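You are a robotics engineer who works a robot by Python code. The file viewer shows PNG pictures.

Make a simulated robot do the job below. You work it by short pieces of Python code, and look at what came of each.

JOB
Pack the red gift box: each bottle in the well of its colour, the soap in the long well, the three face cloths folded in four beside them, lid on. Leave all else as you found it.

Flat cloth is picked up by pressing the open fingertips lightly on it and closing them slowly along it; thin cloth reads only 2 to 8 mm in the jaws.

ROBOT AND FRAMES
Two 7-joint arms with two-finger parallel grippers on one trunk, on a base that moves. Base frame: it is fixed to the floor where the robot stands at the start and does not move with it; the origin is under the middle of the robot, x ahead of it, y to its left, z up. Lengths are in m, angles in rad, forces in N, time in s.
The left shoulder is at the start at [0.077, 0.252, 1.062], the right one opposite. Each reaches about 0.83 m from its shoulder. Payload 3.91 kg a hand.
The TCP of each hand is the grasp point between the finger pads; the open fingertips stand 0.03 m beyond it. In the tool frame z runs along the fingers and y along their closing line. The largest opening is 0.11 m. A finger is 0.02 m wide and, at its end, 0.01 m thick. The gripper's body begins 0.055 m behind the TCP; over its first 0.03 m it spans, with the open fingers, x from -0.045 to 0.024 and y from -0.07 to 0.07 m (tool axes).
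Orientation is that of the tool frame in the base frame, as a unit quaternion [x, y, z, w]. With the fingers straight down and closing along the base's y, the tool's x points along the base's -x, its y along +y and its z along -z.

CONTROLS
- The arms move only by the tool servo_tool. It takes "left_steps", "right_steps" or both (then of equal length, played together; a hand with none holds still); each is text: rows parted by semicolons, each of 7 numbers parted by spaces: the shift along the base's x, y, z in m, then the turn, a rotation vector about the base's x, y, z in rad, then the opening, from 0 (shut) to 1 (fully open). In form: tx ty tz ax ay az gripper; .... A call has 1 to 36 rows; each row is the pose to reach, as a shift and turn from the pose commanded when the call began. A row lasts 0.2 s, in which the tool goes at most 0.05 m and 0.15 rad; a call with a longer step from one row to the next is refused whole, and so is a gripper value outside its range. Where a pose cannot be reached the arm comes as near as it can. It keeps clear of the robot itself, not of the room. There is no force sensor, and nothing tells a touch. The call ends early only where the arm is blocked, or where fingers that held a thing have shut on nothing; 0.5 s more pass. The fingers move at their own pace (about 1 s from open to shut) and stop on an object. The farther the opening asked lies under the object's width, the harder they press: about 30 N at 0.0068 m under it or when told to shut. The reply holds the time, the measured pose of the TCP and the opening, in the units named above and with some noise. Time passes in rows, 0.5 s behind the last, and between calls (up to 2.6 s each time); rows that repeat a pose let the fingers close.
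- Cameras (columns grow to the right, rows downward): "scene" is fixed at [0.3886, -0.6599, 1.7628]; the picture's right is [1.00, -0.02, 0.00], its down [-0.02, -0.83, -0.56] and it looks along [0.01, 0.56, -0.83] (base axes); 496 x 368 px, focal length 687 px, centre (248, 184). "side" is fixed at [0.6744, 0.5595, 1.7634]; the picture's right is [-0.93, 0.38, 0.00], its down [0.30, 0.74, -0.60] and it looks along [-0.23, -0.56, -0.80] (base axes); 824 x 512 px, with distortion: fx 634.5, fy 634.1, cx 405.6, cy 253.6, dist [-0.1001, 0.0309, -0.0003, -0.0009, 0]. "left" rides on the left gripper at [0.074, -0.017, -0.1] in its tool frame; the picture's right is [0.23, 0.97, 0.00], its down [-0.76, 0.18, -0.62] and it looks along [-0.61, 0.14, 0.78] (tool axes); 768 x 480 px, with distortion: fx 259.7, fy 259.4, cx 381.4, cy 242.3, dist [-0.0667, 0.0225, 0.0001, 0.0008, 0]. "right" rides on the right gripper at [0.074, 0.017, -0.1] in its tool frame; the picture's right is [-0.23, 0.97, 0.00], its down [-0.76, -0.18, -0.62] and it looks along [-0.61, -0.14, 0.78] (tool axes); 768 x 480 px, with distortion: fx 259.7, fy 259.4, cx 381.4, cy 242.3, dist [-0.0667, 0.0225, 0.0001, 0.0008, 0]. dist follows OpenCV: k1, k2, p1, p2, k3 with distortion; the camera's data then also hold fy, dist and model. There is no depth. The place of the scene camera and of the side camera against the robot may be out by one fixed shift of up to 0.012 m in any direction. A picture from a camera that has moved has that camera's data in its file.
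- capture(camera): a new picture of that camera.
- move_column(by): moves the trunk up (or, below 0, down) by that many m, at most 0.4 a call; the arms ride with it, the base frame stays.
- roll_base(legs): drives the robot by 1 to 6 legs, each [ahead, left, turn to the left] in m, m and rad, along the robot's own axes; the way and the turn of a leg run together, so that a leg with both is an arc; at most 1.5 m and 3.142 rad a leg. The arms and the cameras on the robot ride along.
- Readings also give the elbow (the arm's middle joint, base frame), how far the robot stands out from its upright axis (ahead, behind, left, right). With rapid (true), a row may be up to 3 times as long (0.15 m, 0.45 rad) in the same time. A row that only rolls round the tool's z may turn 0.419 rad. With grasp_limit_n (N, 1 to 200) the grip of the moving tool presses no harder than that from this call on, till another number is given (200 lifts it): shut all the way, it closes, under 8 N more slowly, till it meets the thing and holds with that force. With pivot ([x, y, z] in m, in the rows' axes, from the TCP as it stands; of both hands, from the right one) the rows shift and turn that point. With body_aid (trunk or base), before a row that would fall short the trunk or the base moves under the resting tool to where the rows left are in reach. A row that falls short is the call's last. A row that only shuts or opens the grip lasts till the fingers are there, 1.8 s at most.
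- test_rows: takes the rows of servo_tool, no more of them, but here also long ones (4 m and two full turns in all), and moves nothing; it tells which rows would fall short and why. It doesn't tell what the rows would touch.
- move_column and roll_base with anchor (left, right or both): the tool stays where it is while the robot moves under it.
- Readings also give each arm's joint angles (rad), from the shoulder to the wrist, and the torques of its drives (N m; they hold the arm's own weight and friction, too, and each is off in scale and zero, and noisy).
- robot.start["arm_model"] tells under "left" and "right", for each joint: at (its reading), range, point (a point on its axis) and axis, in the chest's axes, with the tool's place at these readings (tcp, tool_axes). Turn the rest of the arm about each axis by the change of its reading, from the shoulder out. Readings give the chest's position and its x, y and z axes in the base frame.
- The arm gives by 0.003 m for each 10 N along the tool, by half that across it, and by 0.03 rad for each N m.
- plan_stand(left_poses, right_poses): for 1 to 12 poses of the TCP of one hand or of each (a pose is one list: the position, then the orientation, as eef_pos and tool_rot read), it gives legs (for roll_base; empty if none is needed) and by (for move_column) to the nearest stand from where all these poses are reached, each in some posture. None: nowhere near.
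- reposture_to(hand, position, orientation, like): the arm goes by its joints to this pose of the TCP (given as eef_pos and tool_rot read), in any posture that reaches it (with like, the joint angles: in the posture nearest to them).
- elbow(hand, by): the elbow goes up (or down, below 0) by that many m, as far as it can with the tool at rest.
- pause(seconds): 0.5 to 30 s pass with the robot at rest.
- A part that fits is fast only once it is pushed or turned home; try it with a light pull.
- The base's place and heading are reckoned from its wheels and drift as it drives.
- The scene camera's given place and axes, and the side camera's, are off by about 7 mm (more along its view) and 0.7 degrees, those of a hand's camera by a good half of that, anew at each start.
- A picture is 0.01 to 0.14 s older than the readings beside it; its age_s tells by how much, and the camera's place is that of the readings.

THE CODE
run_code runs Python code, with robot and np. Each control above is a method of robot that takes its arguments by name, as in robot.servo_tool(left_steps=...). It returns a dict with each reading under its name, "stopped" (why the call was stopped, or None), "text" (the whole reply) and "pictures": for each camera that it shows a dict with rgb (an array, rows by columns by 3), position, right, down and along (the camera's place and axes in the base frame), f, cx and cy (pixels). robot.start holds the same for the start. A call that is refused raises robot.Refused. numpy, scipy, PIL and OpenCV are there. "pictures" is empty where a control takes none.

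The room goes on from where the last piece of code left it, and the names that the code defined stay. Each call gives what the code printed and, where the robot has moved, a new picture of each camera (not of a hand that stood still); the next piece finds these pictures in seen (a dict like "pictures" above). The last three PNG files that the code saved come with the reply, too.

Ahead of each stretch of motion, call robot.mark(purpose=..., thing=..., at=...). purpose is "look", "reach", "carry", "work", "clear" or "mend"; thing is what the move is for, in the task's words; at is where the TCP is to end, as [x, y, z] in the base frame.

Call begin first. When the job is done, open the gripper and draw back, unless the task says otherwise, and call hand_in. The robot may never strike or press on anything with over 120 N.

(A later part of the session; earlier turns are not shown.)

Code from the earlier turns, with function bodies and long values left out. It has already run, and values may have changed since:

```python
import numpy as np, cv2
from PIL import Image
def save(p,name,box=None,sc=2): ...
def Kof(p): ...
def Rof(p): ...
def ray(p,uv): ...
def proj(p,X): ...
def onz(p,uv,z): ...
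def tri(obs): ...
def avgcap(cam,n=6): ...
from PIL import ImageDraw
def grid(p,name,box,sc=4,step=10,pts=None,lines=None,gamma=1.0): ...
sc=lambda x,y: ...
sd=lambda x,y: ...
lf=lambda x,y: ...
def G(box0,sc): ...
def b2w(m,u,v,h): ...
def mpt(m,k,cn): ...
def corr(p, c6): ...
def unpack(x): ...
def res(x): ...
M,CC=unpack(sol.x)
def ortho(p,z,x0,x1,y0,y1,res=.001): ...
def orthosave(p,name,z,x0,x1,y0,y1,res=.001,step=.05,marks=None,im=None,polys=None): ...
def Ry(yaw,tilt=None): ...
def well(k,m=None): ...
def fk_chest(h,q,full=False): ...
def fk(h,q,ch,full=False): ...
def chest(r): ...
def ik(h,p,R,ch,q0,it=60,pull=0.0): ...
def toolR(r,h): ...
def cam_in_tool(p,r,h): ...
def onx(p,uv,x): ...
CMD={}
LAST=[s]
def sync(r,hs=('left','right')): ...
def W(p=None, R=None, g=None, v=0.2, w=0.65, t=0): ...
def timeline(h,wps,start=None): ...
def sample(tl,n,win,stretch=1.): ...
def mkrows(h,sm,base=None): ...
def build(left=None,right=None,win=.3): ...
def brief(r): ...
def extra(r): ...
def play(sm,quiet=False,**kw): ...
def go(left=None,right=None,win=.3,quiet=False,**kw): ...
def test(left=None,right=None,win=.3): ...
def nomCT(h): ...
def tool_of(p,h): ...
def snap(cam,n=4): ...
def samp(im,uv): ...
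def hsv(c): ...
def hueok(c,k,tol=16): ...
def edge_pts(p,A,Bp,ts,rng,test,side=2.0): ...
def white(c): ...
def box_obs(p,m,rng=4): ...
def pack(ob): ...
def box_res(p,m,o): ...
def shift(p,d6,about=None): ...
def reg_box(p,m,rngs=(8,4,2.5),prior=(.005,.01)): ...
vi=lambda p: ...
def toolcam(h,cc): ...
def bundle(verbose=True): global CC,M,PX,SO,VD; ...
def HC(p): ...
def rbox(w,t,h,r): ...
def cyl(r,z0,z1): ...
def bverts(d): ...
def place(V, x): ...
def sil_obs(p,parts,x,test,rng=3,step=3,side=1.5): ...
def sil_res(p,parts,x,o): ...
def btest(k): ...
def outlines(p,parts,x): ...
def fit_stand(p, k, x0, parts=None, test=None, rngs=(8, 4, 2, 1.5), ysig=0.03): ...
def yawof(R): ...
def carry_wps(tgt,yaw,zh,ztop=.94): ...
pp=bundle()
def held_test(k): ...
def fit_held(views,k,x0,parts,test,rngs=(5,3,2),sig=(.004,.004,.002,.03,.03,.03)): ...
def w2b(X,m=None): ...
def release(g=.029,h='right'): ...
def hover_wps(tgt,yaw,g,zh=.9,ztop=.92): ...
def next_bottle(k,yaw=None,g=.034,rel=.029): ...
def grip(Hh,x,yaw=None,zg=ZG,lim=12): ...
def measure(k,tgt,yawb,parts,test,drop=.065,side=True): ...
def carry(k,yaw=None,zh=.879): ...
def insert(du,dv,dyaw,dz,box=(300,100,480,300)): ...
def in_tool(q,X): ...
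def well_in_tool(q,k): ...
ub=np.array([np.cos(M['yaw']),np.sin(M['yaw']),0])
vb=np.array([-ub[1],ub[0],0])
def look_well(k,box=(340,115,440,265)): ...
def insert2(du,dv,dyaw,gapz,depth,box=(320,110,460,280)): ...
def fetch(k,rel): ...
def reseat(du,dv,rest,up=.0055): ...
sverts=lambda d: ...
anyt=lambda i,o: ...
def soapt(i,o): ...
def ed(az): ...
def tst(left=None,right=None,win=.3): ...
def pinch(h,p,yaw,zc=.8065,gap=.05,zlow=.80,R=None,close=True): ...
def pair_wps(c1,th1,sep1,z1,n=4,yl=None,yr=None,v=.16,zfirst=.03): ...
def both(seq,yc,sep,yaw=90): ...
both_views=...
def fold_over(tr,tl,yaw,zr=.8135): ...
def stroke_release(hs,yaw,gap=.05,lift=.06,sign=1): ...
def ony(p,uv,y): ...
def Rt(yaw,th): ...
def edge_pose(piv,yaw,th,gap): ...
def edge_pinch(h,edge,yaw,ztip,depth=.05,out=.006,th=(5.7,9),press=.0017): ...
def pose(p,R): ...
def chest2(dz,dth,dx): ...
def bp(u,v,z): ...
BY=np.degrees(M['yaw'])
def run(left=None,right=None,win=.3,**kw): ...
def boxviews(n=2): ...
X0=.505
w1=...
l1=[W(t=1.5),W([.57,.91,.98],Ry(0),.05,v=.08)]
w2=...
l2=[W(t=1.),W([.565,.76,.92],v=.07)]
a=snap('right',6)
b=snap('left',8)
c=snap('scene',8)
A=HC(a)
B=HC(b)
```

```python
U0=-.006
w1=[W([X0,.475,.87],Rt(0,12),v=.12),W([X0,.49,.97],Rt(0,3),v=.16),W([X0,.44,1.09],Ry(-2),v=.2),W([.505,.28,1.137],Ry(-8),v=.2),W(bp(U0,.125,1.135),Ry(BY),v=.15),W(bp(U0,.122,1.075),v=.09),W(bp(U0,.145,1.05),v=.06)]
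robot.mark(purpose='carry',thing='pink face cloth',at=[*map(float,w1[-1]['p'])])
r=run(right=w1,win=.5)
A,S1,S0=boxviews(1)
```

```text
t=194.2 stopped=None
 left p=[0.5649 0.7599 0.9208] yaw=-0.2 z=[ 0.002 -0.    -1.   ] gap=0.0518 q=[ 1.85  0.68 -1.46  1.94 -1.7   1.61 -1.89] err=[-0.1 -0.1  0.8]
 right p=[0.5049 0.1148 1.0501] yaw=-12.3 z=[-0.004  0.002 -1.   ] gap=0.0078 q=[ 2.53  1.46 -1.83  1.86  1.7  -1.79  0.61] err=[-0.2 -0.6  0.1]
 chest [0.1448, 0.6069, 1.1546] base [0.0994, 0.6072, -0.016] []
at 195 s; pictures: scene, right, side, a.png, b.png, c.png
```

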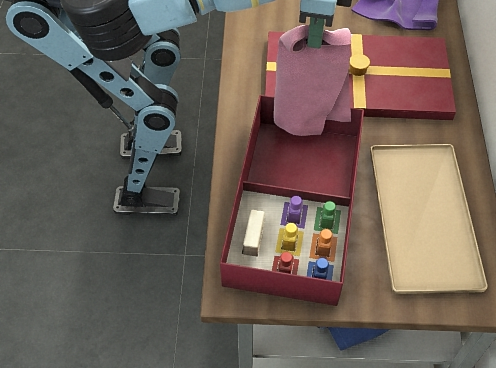

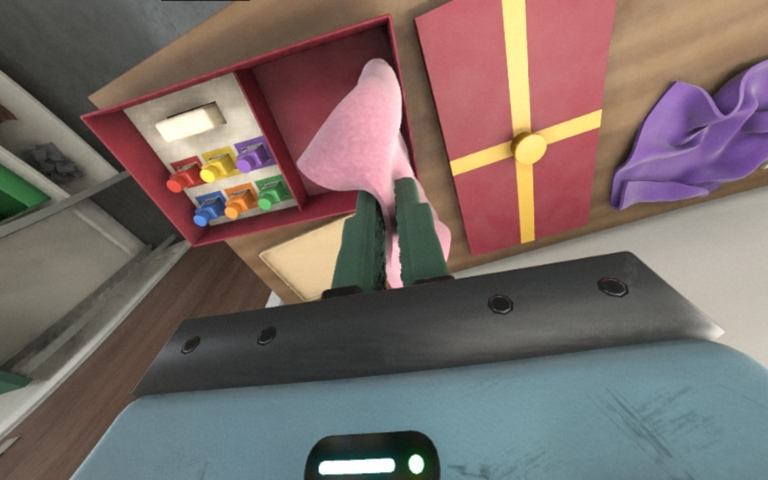

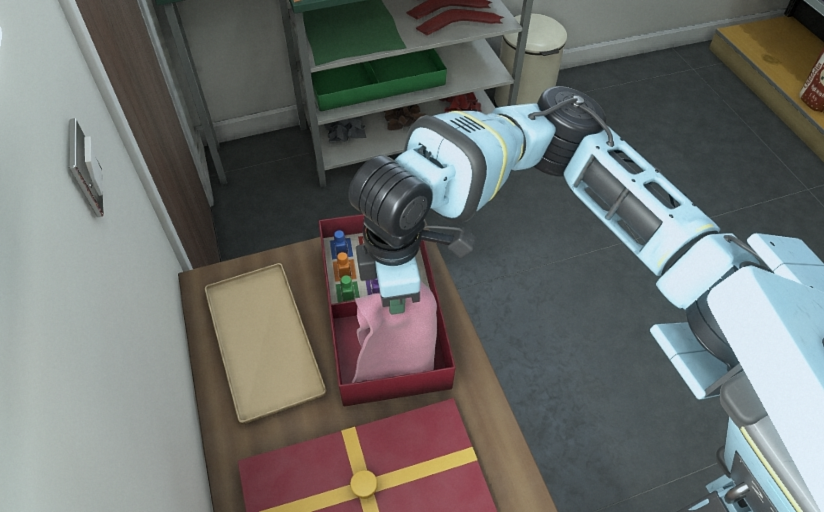

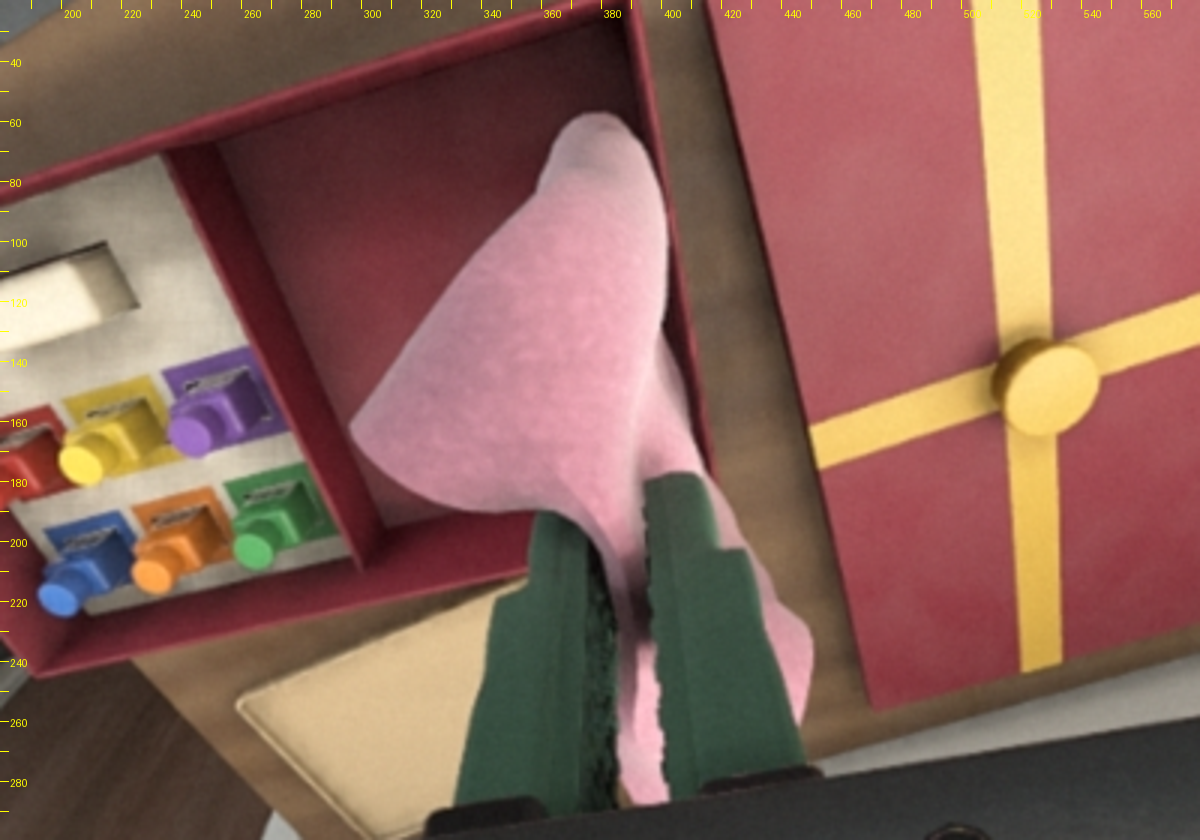

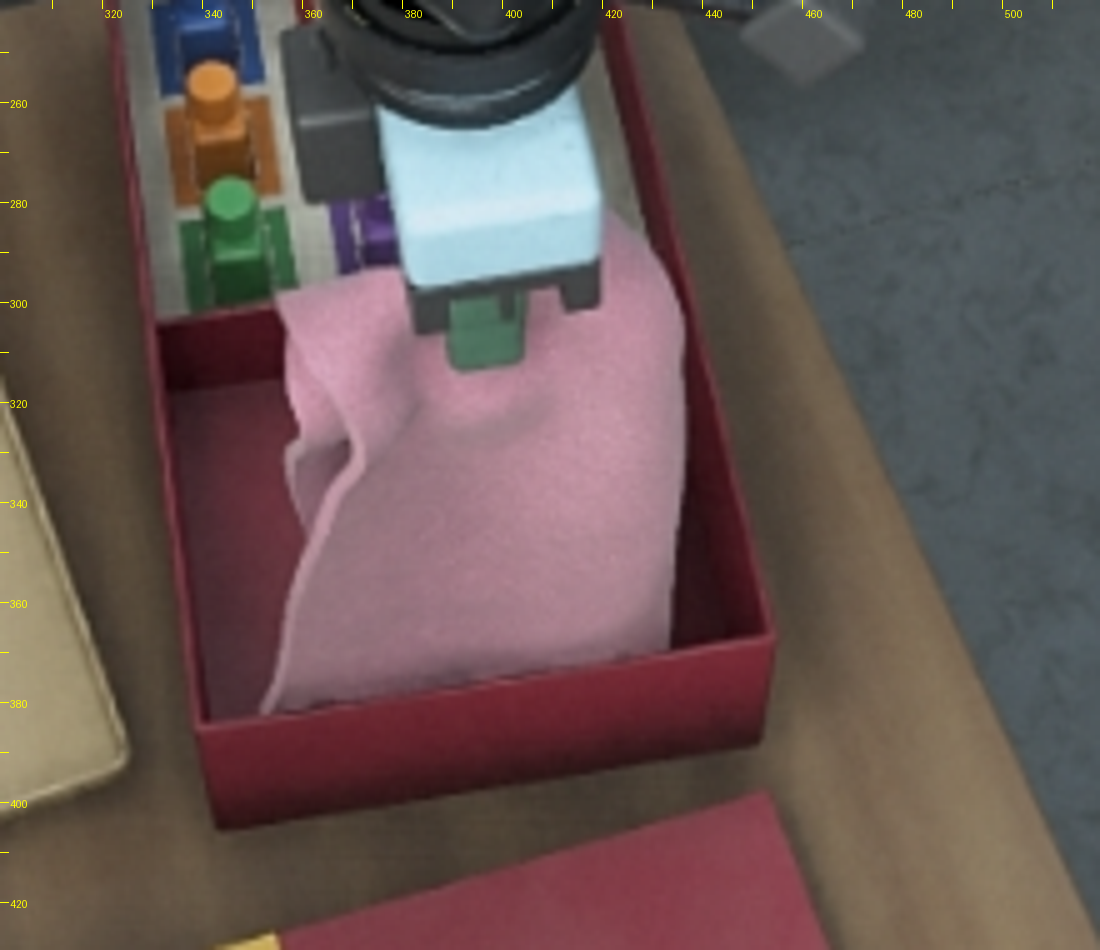

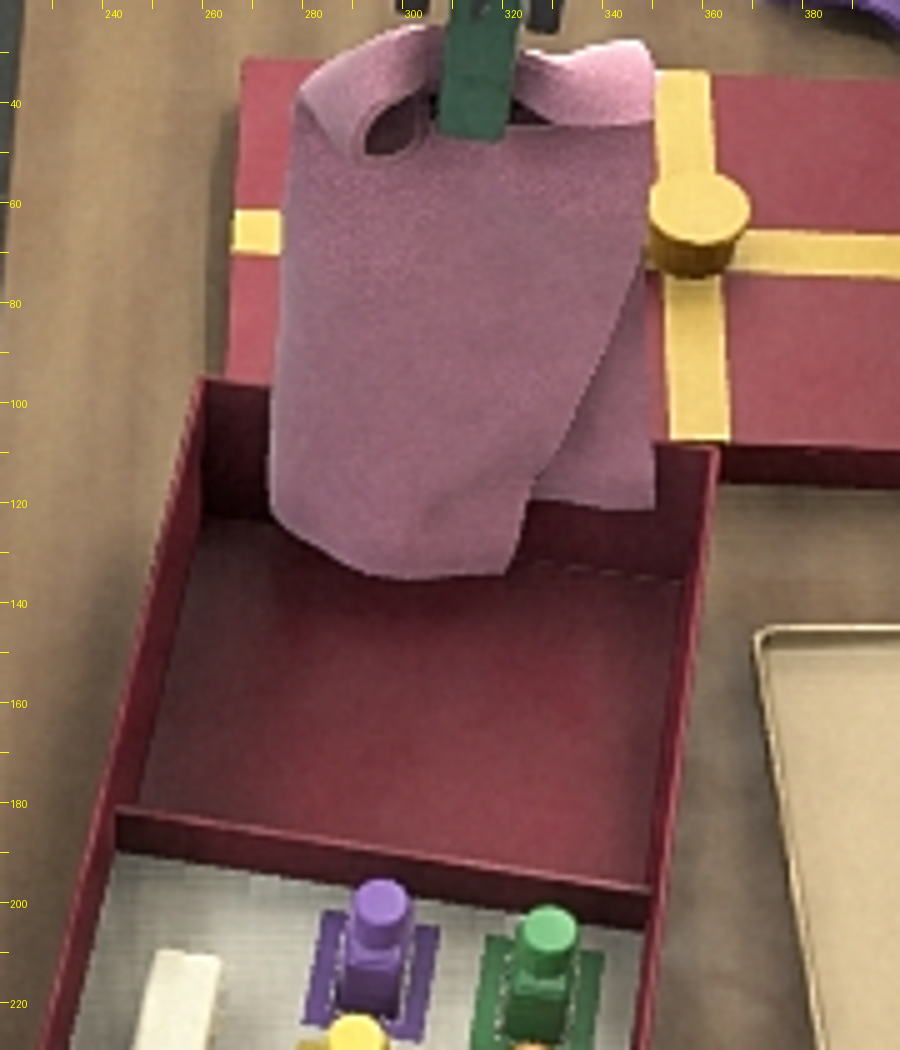

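```python
wps=[W(bp(U0,.147,1.024),v=.07),W(bp(U0,.102,1.003),v=.1),W(bp(U0,.052,.955),v=.1),W(bp(U0,.035,.925),v=.07)]
robot.mark(purpose='work',thing='pink face cloth',at=[*map(float,wps[-1]['p'])])
r=run(right=wps,win=.3)
A,S1,S0=boxviews(2)
```

```text
t=197.9 stopped=None
 left p=[0.5649 0.76   0.9208] yaw=-0.1 z=[ 0.002 -0.    -1.   ] gap=0.0518 q=[ 1.85  0.68 -1.46  1.94 -1.7   1.61 -1.89] err=[-0.1  0.   0.8]
 right p=[0.4811 0.0075 0.9253] yaw=-12.5 z=[-0.002  0.002 -1.   ] gap=0.0078 q=[ 2.29  1.61 -1.92  1.67  1.55 -1.49  0.27] err=[-0.6 -0.4  0.3]
 chest [0.1448, 0.6069, 1.1546] base [0.0994, 0.6072, -0.016] []
at 198 s; pictures: scene, right, side, a.png, b.png, c.png
```

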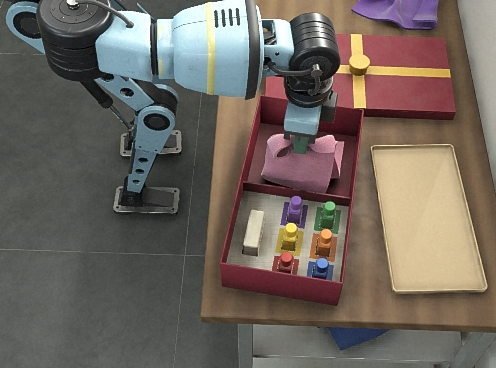

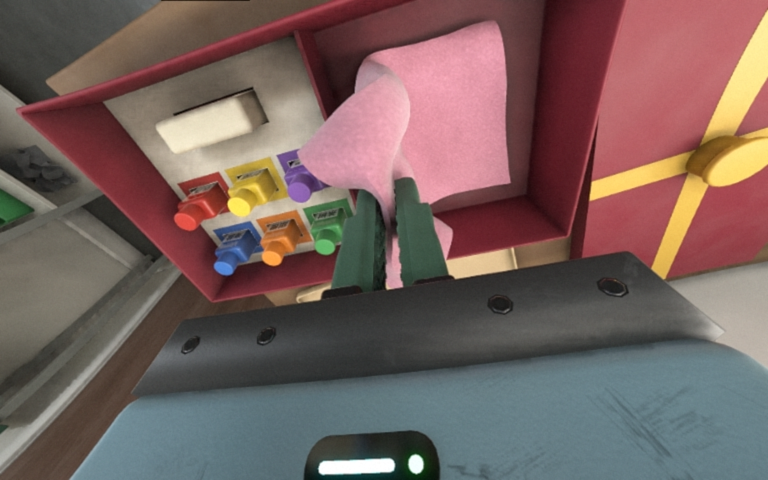

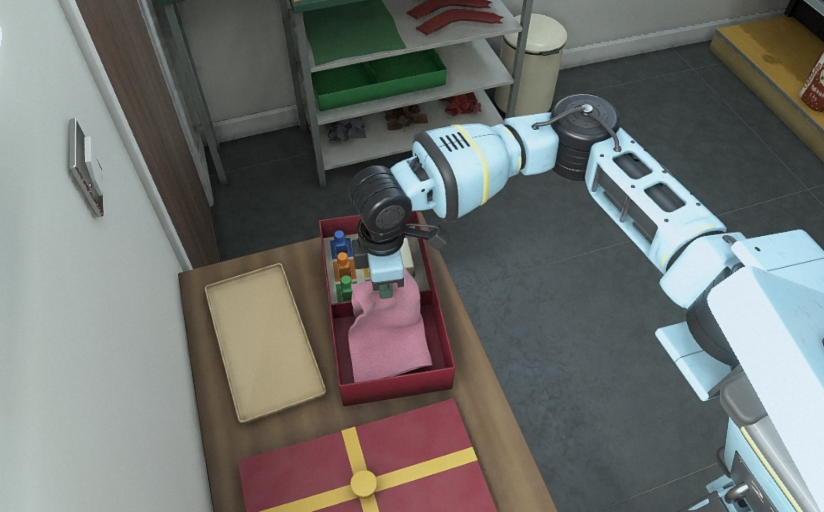

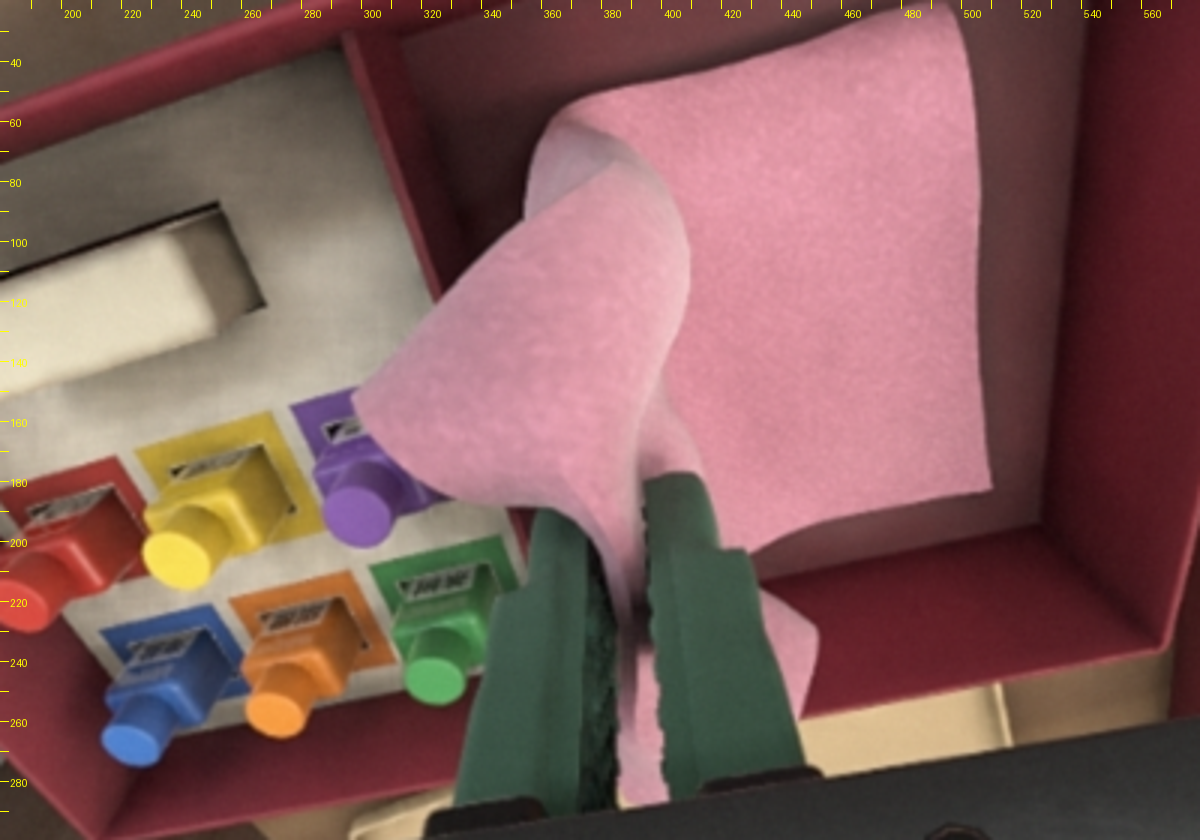

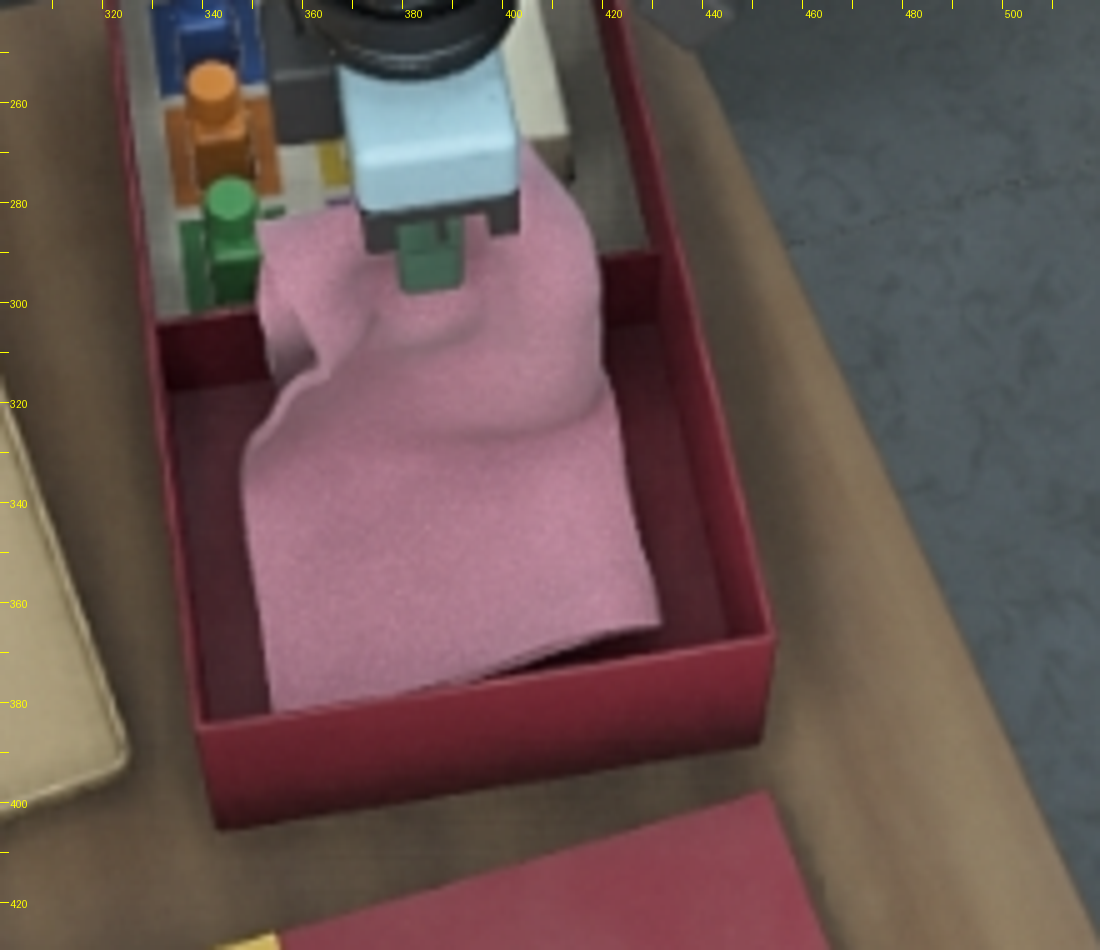

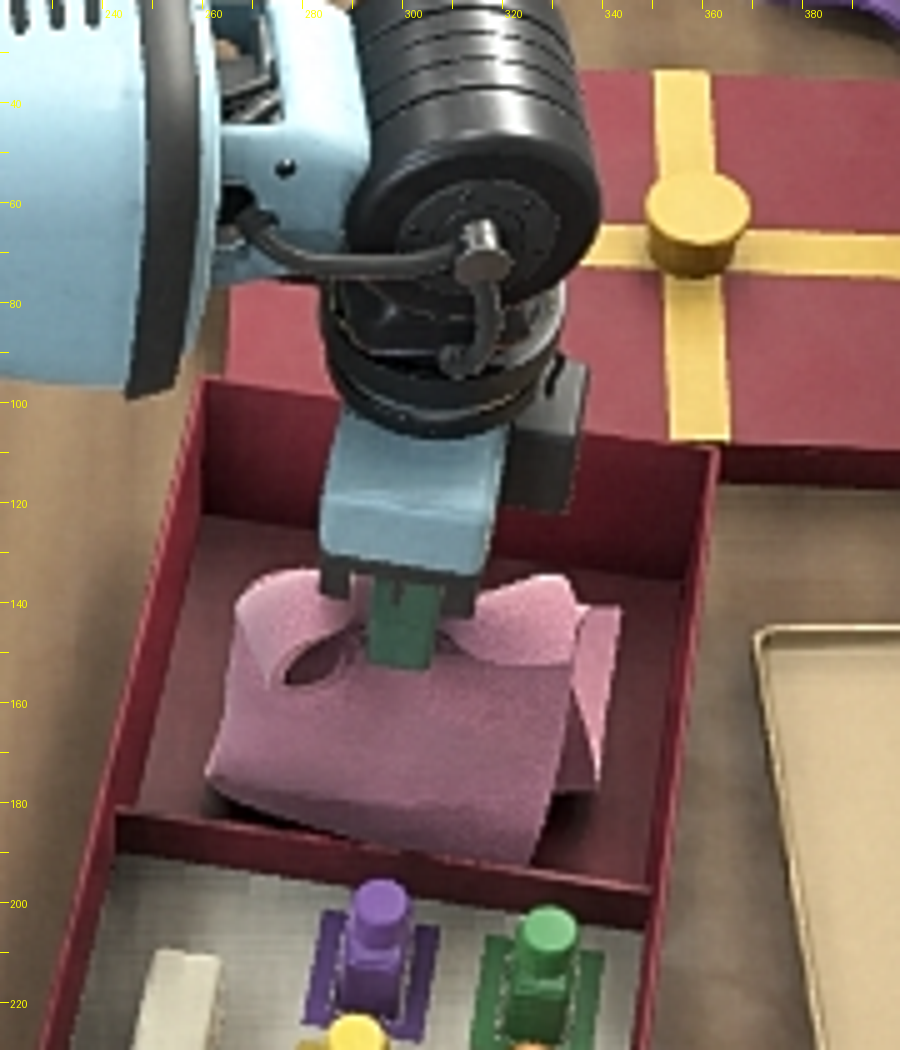

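```python
def B3(X): return np.round(w2b(X),4)
print('FM',B3(tri([(A,np.array([509.5,182.5])),(S0,np.array([343.3,140.5]))])[0]),tri([(A,np.array([509.5,182.5])),(S0,np.array([343.3,140.5]))])[1])
print('Fc',B3(tri([(A,np.array([494,21.])),(S1,np.array([431.,364.]))])[0]),tri([(A,np.array([494,21.])),(S1,np.array([431.,364.]))])[1])
q,o,dx=reg_box(A,M); print(dx,o['rms'] if o else None); print(B3(onz(q,proj(A,bp(0,.1,.79)),.79)))
wps=[W(bp(U0,.042,.898),Rt(BY,-4),v=.06),W(bp(U0,.072,.872),Rt(BY,-12),v=.07),W(bp(U0,.108,.848),Rt(BY,-20),v=.06)]
robot.mark(purpose='work',thing='pink face cloth',at=[*map(float,wps[-1]['p'])])
r=run(right=wps,win=.3)
A,S1,S0=boxviews(2)
```

```text
FM [0.0653 0.1448 0.0091] [array([3.8, 2.3]), array([-1.5,  2. ])]
Fc [-0.0676  0.1244  0.0073] [array([-0.6,  3.7]), array([ 1.2, -0. ])]
[ 0.005   0.0005  0.0036  0.0186 -0.0023 -0.0011] 0.12071390451494322
[0.0043 0.1045 0.0135]
t=200.4 stopped=None
 left p=[0.565  0.76   0.9205] yaw=-0.1 z=[ 0.002 -0.    -1.   ] gap=0.0518 q=[ 1.85  0.68 -1.46  1.94 -1.7   1.61 -1.89] err=[0.  0.  0.5]
 right p=[0.4978 0.0792 0.8485] yaw=-12.5 z=[-0.074 -0.329 -0.941] gap=0.0077 q=[ 2.21  1.37 -2.15  1.87  1.23 -1.42  0.78] err=[ 0.6 -0.   0.5]
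 chest [0.1452, 0.6072, 1.1541] base [0.0994, 0.6072, -0.016] []
at 200 s; pictures: scene, right, side, a.png, b.png, c.png
```

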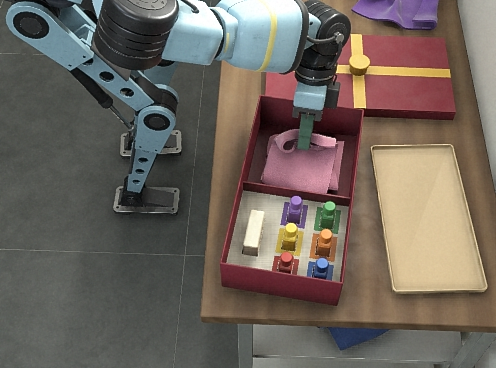

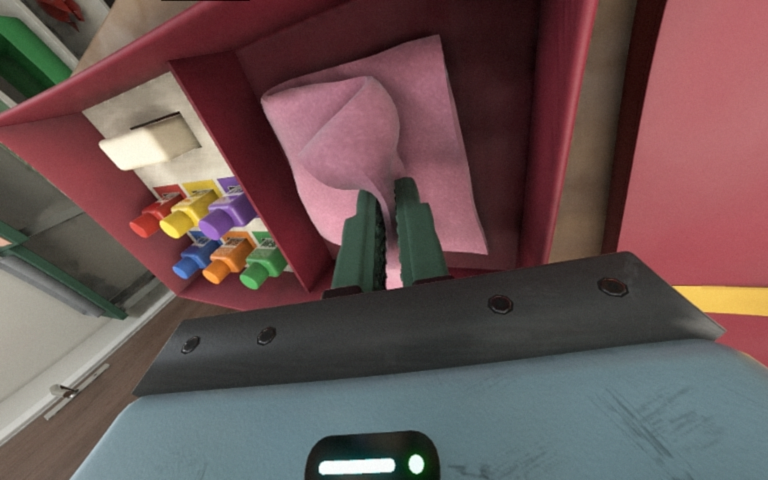

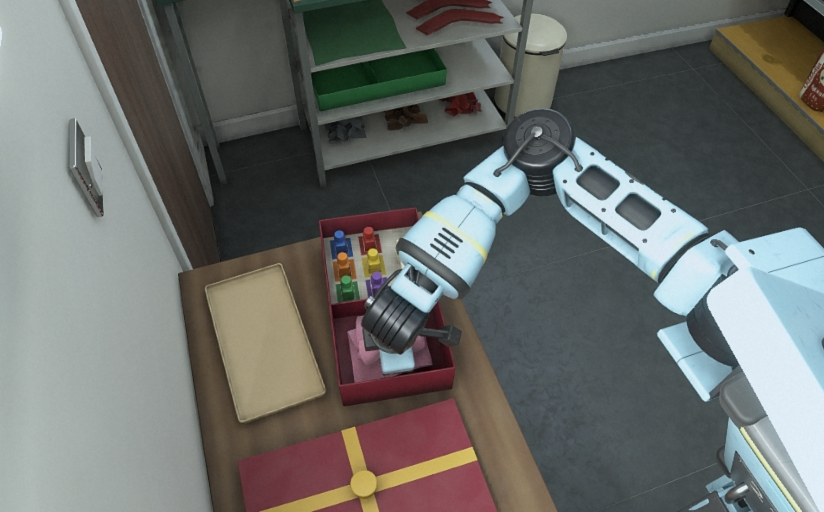

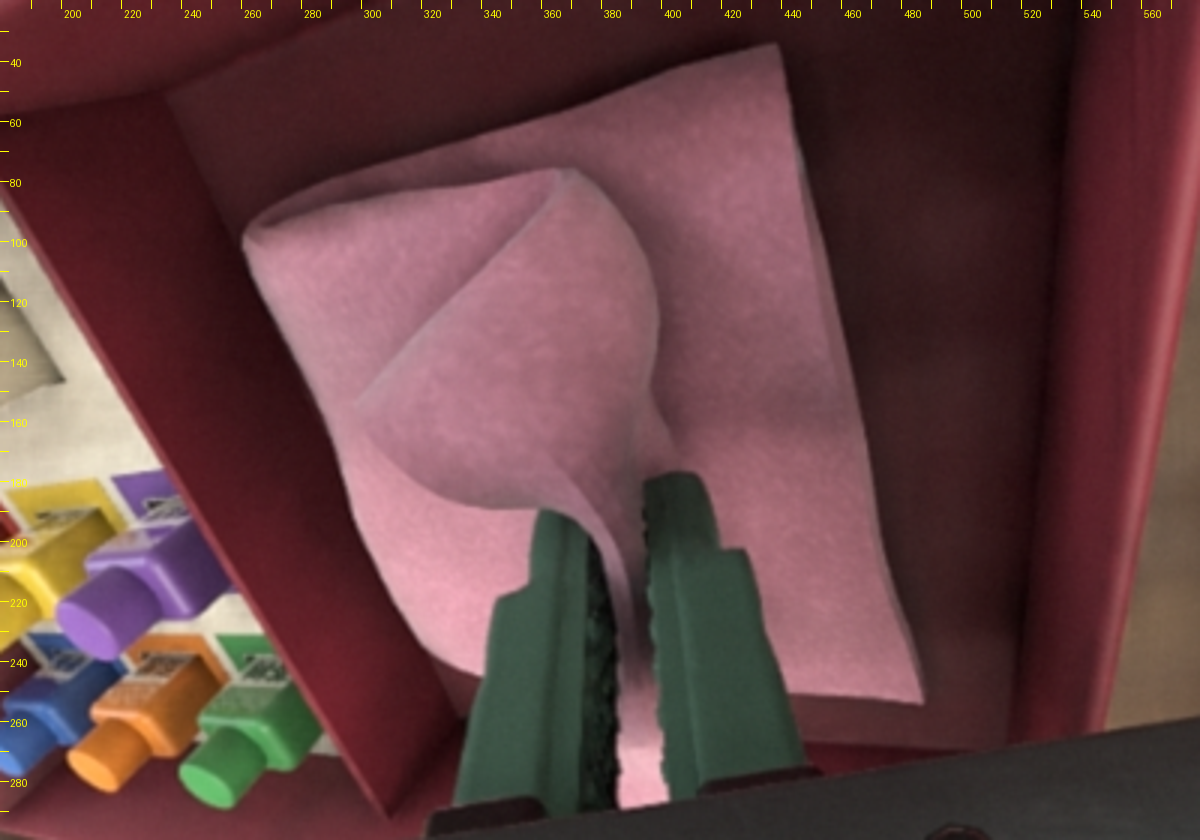

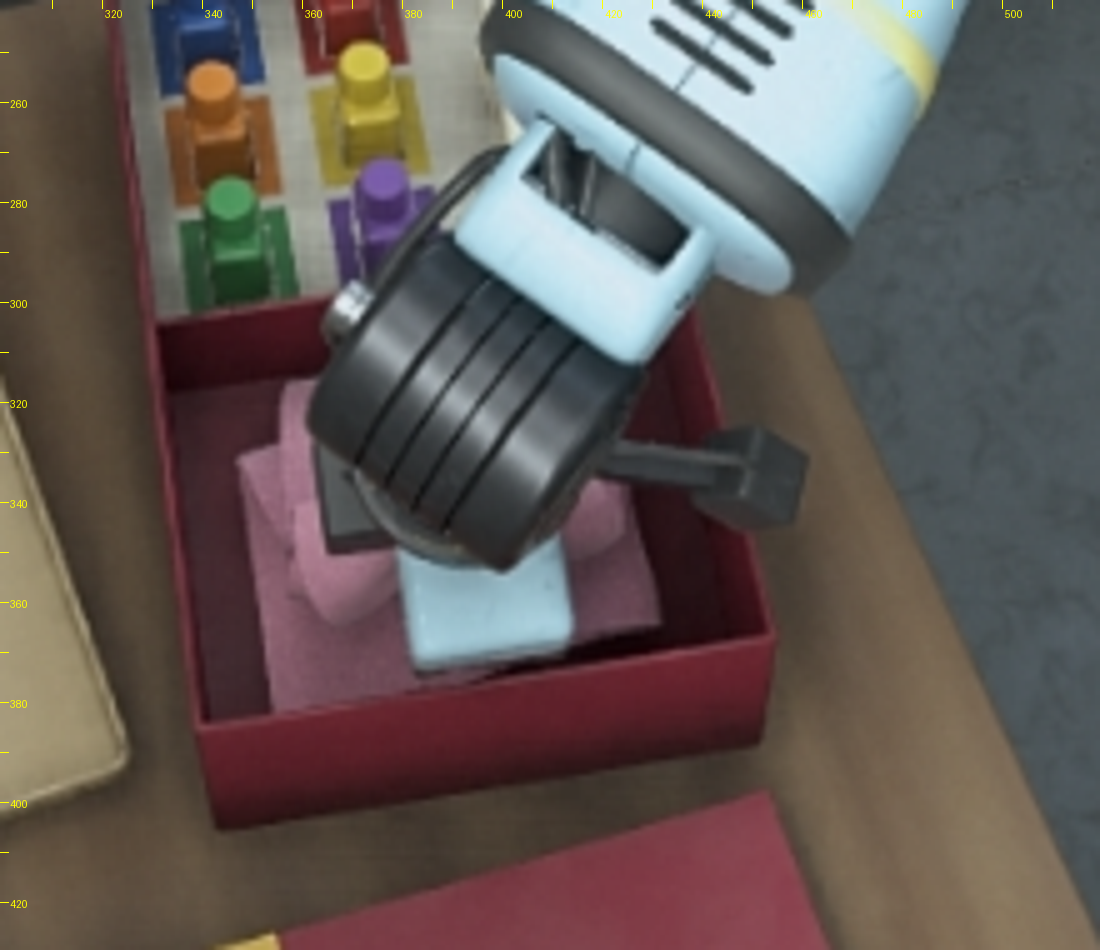

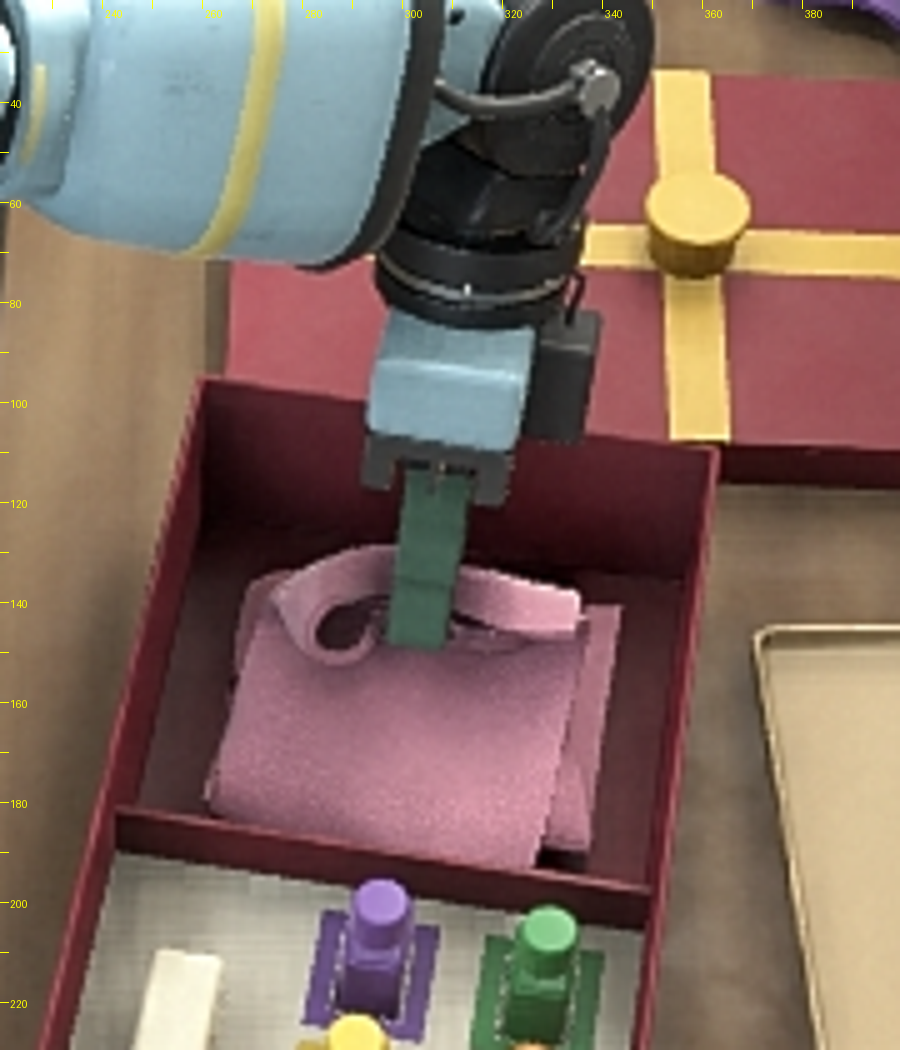

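```python
def orthobox(P_,name,z,u0=-.1,u1=.1,v0=-.02,v1=.18,res=.00025,gamma=.8,pts=None):
    us=np.arange(u1,u0,-res); vs=np.arange(v1,v0,-res); U,V=np.meshgrid(us,vs,indexing='ij')
    X=np.array([M['bx'],M['by'],0])+U[...,None]*ub+V[...,None]*vb; X[...,2]=z
    uv=proj(P_,X.reshape(-1,3)).reshape(*U.shape,2).astype(np.float32)
    im=cv2.remap(np.asarray(P_['rgb']).astype(np.uint8),uv[...,0],uv[...,1],cv2.INTER_CUBIC)
    im=Image.fromarray((255*(im/255.)**gamma).astype(np.uint8)); d=ImageDraw.Draw(im); f=lambda u,v:((v1-v)/res,(u1-u)/res)
    for u in np.arange(np.ceil(u0/.02)*.02,u1,.02):
        d.text((2,f(u,0)[1]-5),'%.2f'%u,fill=(255,255,0))
        for v in np.arange(np.ceil(v0/.02)*.02,v1,.02):
            x,y=f(u,v); d.line([(x-3,y),(x+3,y)],fill=(255,255,0)); d.line([(x,y-3),(x,y+3)],fill=(255,255,0))
    for v in np.arange(np.ceil(v0/.02)*.02,v1,.02): d.text((f(0,v)[0]-10,2),'%.2f'%v,fill=(255,255,0))
    im.save(name)
import cv2
a=snap('right',5); A=HC(a); q,o,dx=reg_box(A,M); print(dx,o['rms'] if o else None)
c=snap('scene',8); S0=pp[0]|{'rgb':c['rgb']}
orthobox(q,'a.png',.79); orthobox(S0,'b.png',.79); orthobox(S0,'c.png',.825)
tip=LAST[0]['right_eef_pos']+CMD['right'][1].apply([0,0,.03]); print(B3(tip))
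```

```text
[ 0.0065  0.0018  0.002   0.0086  0.0034 -0.0075] 0.13640941284230268
[-0.007   0.0954  0.0438]
at 200 s; pictures: a.png, b.png, c.png
```

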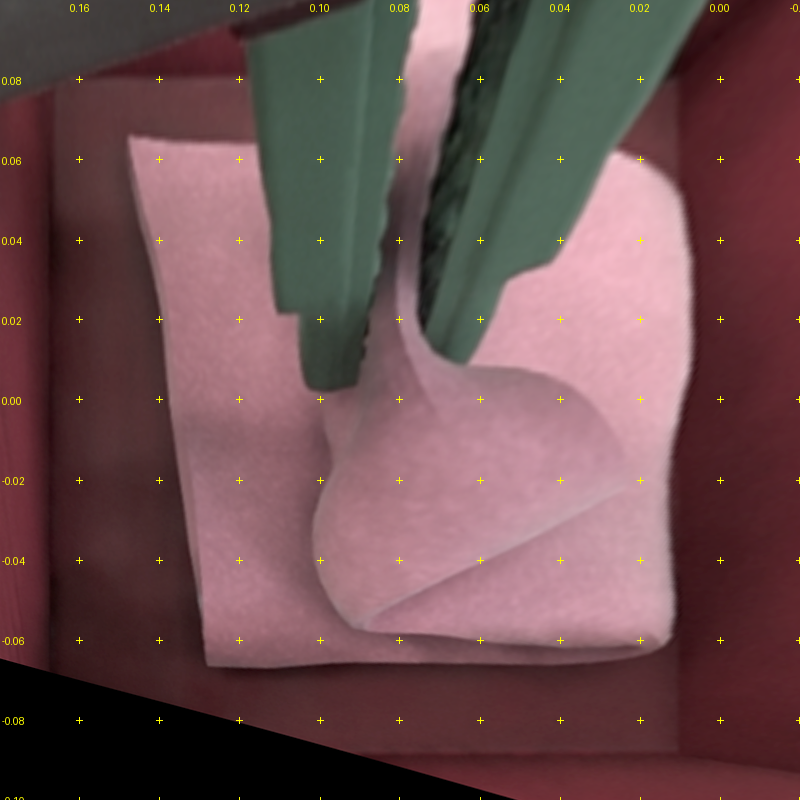

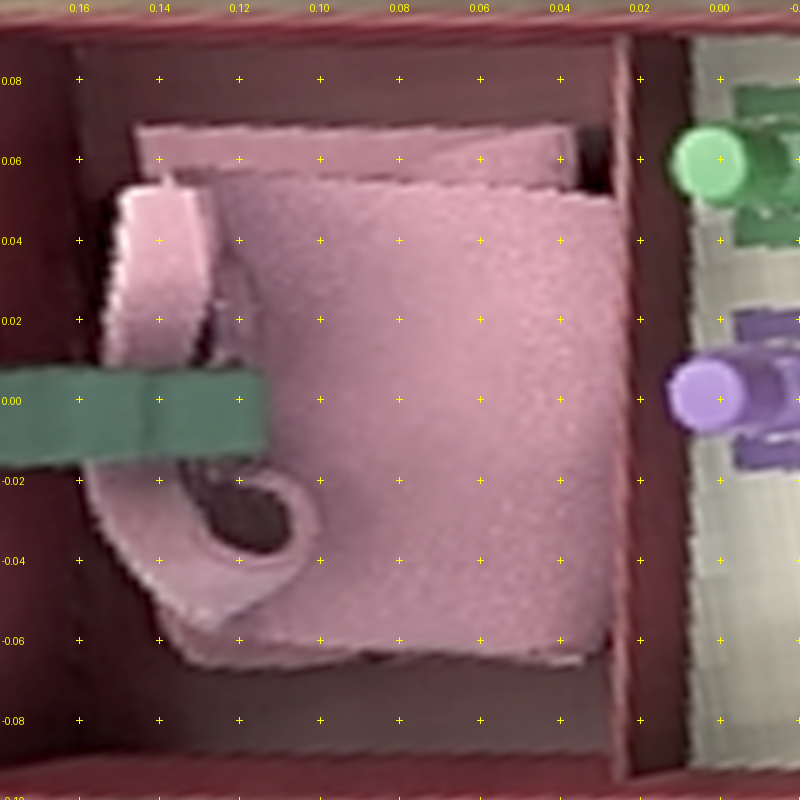

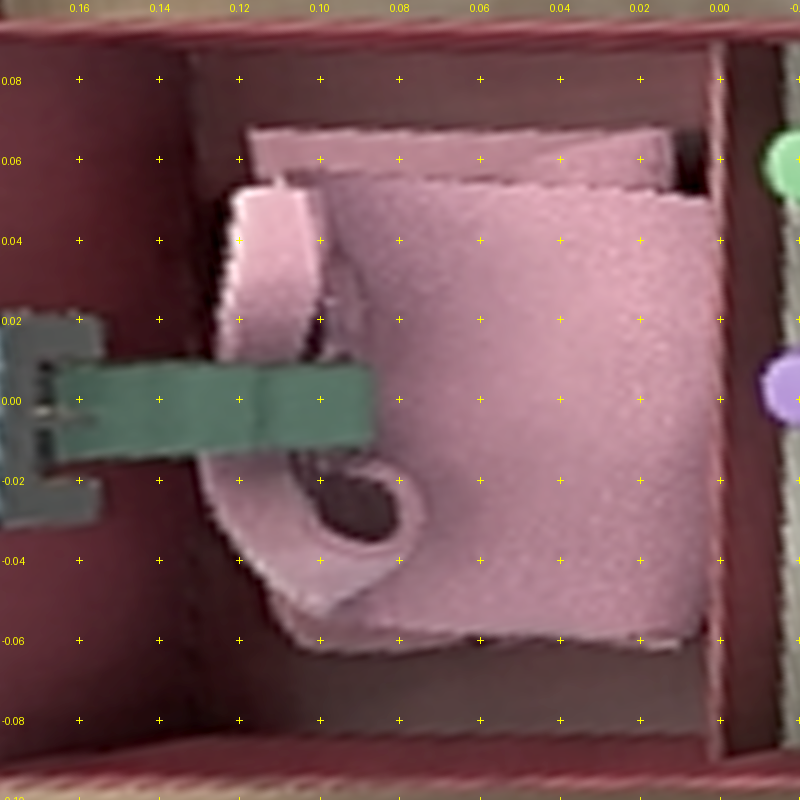

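```python
robot.mark(purpose='clear',thing='pink face cloth',at=[*map(float,bp(U0,.135,.91))])
r=run(right=[W(bp(U0,.106,.848),g=.04,t=.5)],win=.1,quiet=True)
a=snap('right',1); grid(a,'d.png',(180,20,580,300),3)
r=run(right=[W(bp(U0,.116,.866),v=.05),W(bp(U0,.135,.91),Rt(BY,-10),v=.09)],win=.3)
a2=snap('right',2); c=snap('scene',4)
grid(a,'a.png',(180,20,580,300),3); grid(a2,'b.png',(180,20,580,300),3); grid(c,'c.png',(230,70,390,220),7)
```

```text
t=204.0 stopped=None
 left p=[0.5651 0.7605 0.9201] yaw=-0.1 z=[ 0.002 -0.    -1.   ] gap=0.0518 q=[ 1.85  0.68 -1.46  1.94 -1.7   1.61 -1.89] err=[0.1 0.5 0.1]
 right p=[0.5028 0.1056 0.9105] yaw=-12.5 z=[-0.04  -0.164 -0.986] gap=0.0401 q=[ 2.3   1.44 -2.02  1.93  1.41 -1.51  0.7 ] err=[-0.2 -0.   0.5]
 chest [0.1451, 0.6072, 1.1541] base [0.0994, 0.6072, -0.016] []
at 204 s; pictures: scene, right, side, a.png, b.png, c.png
```

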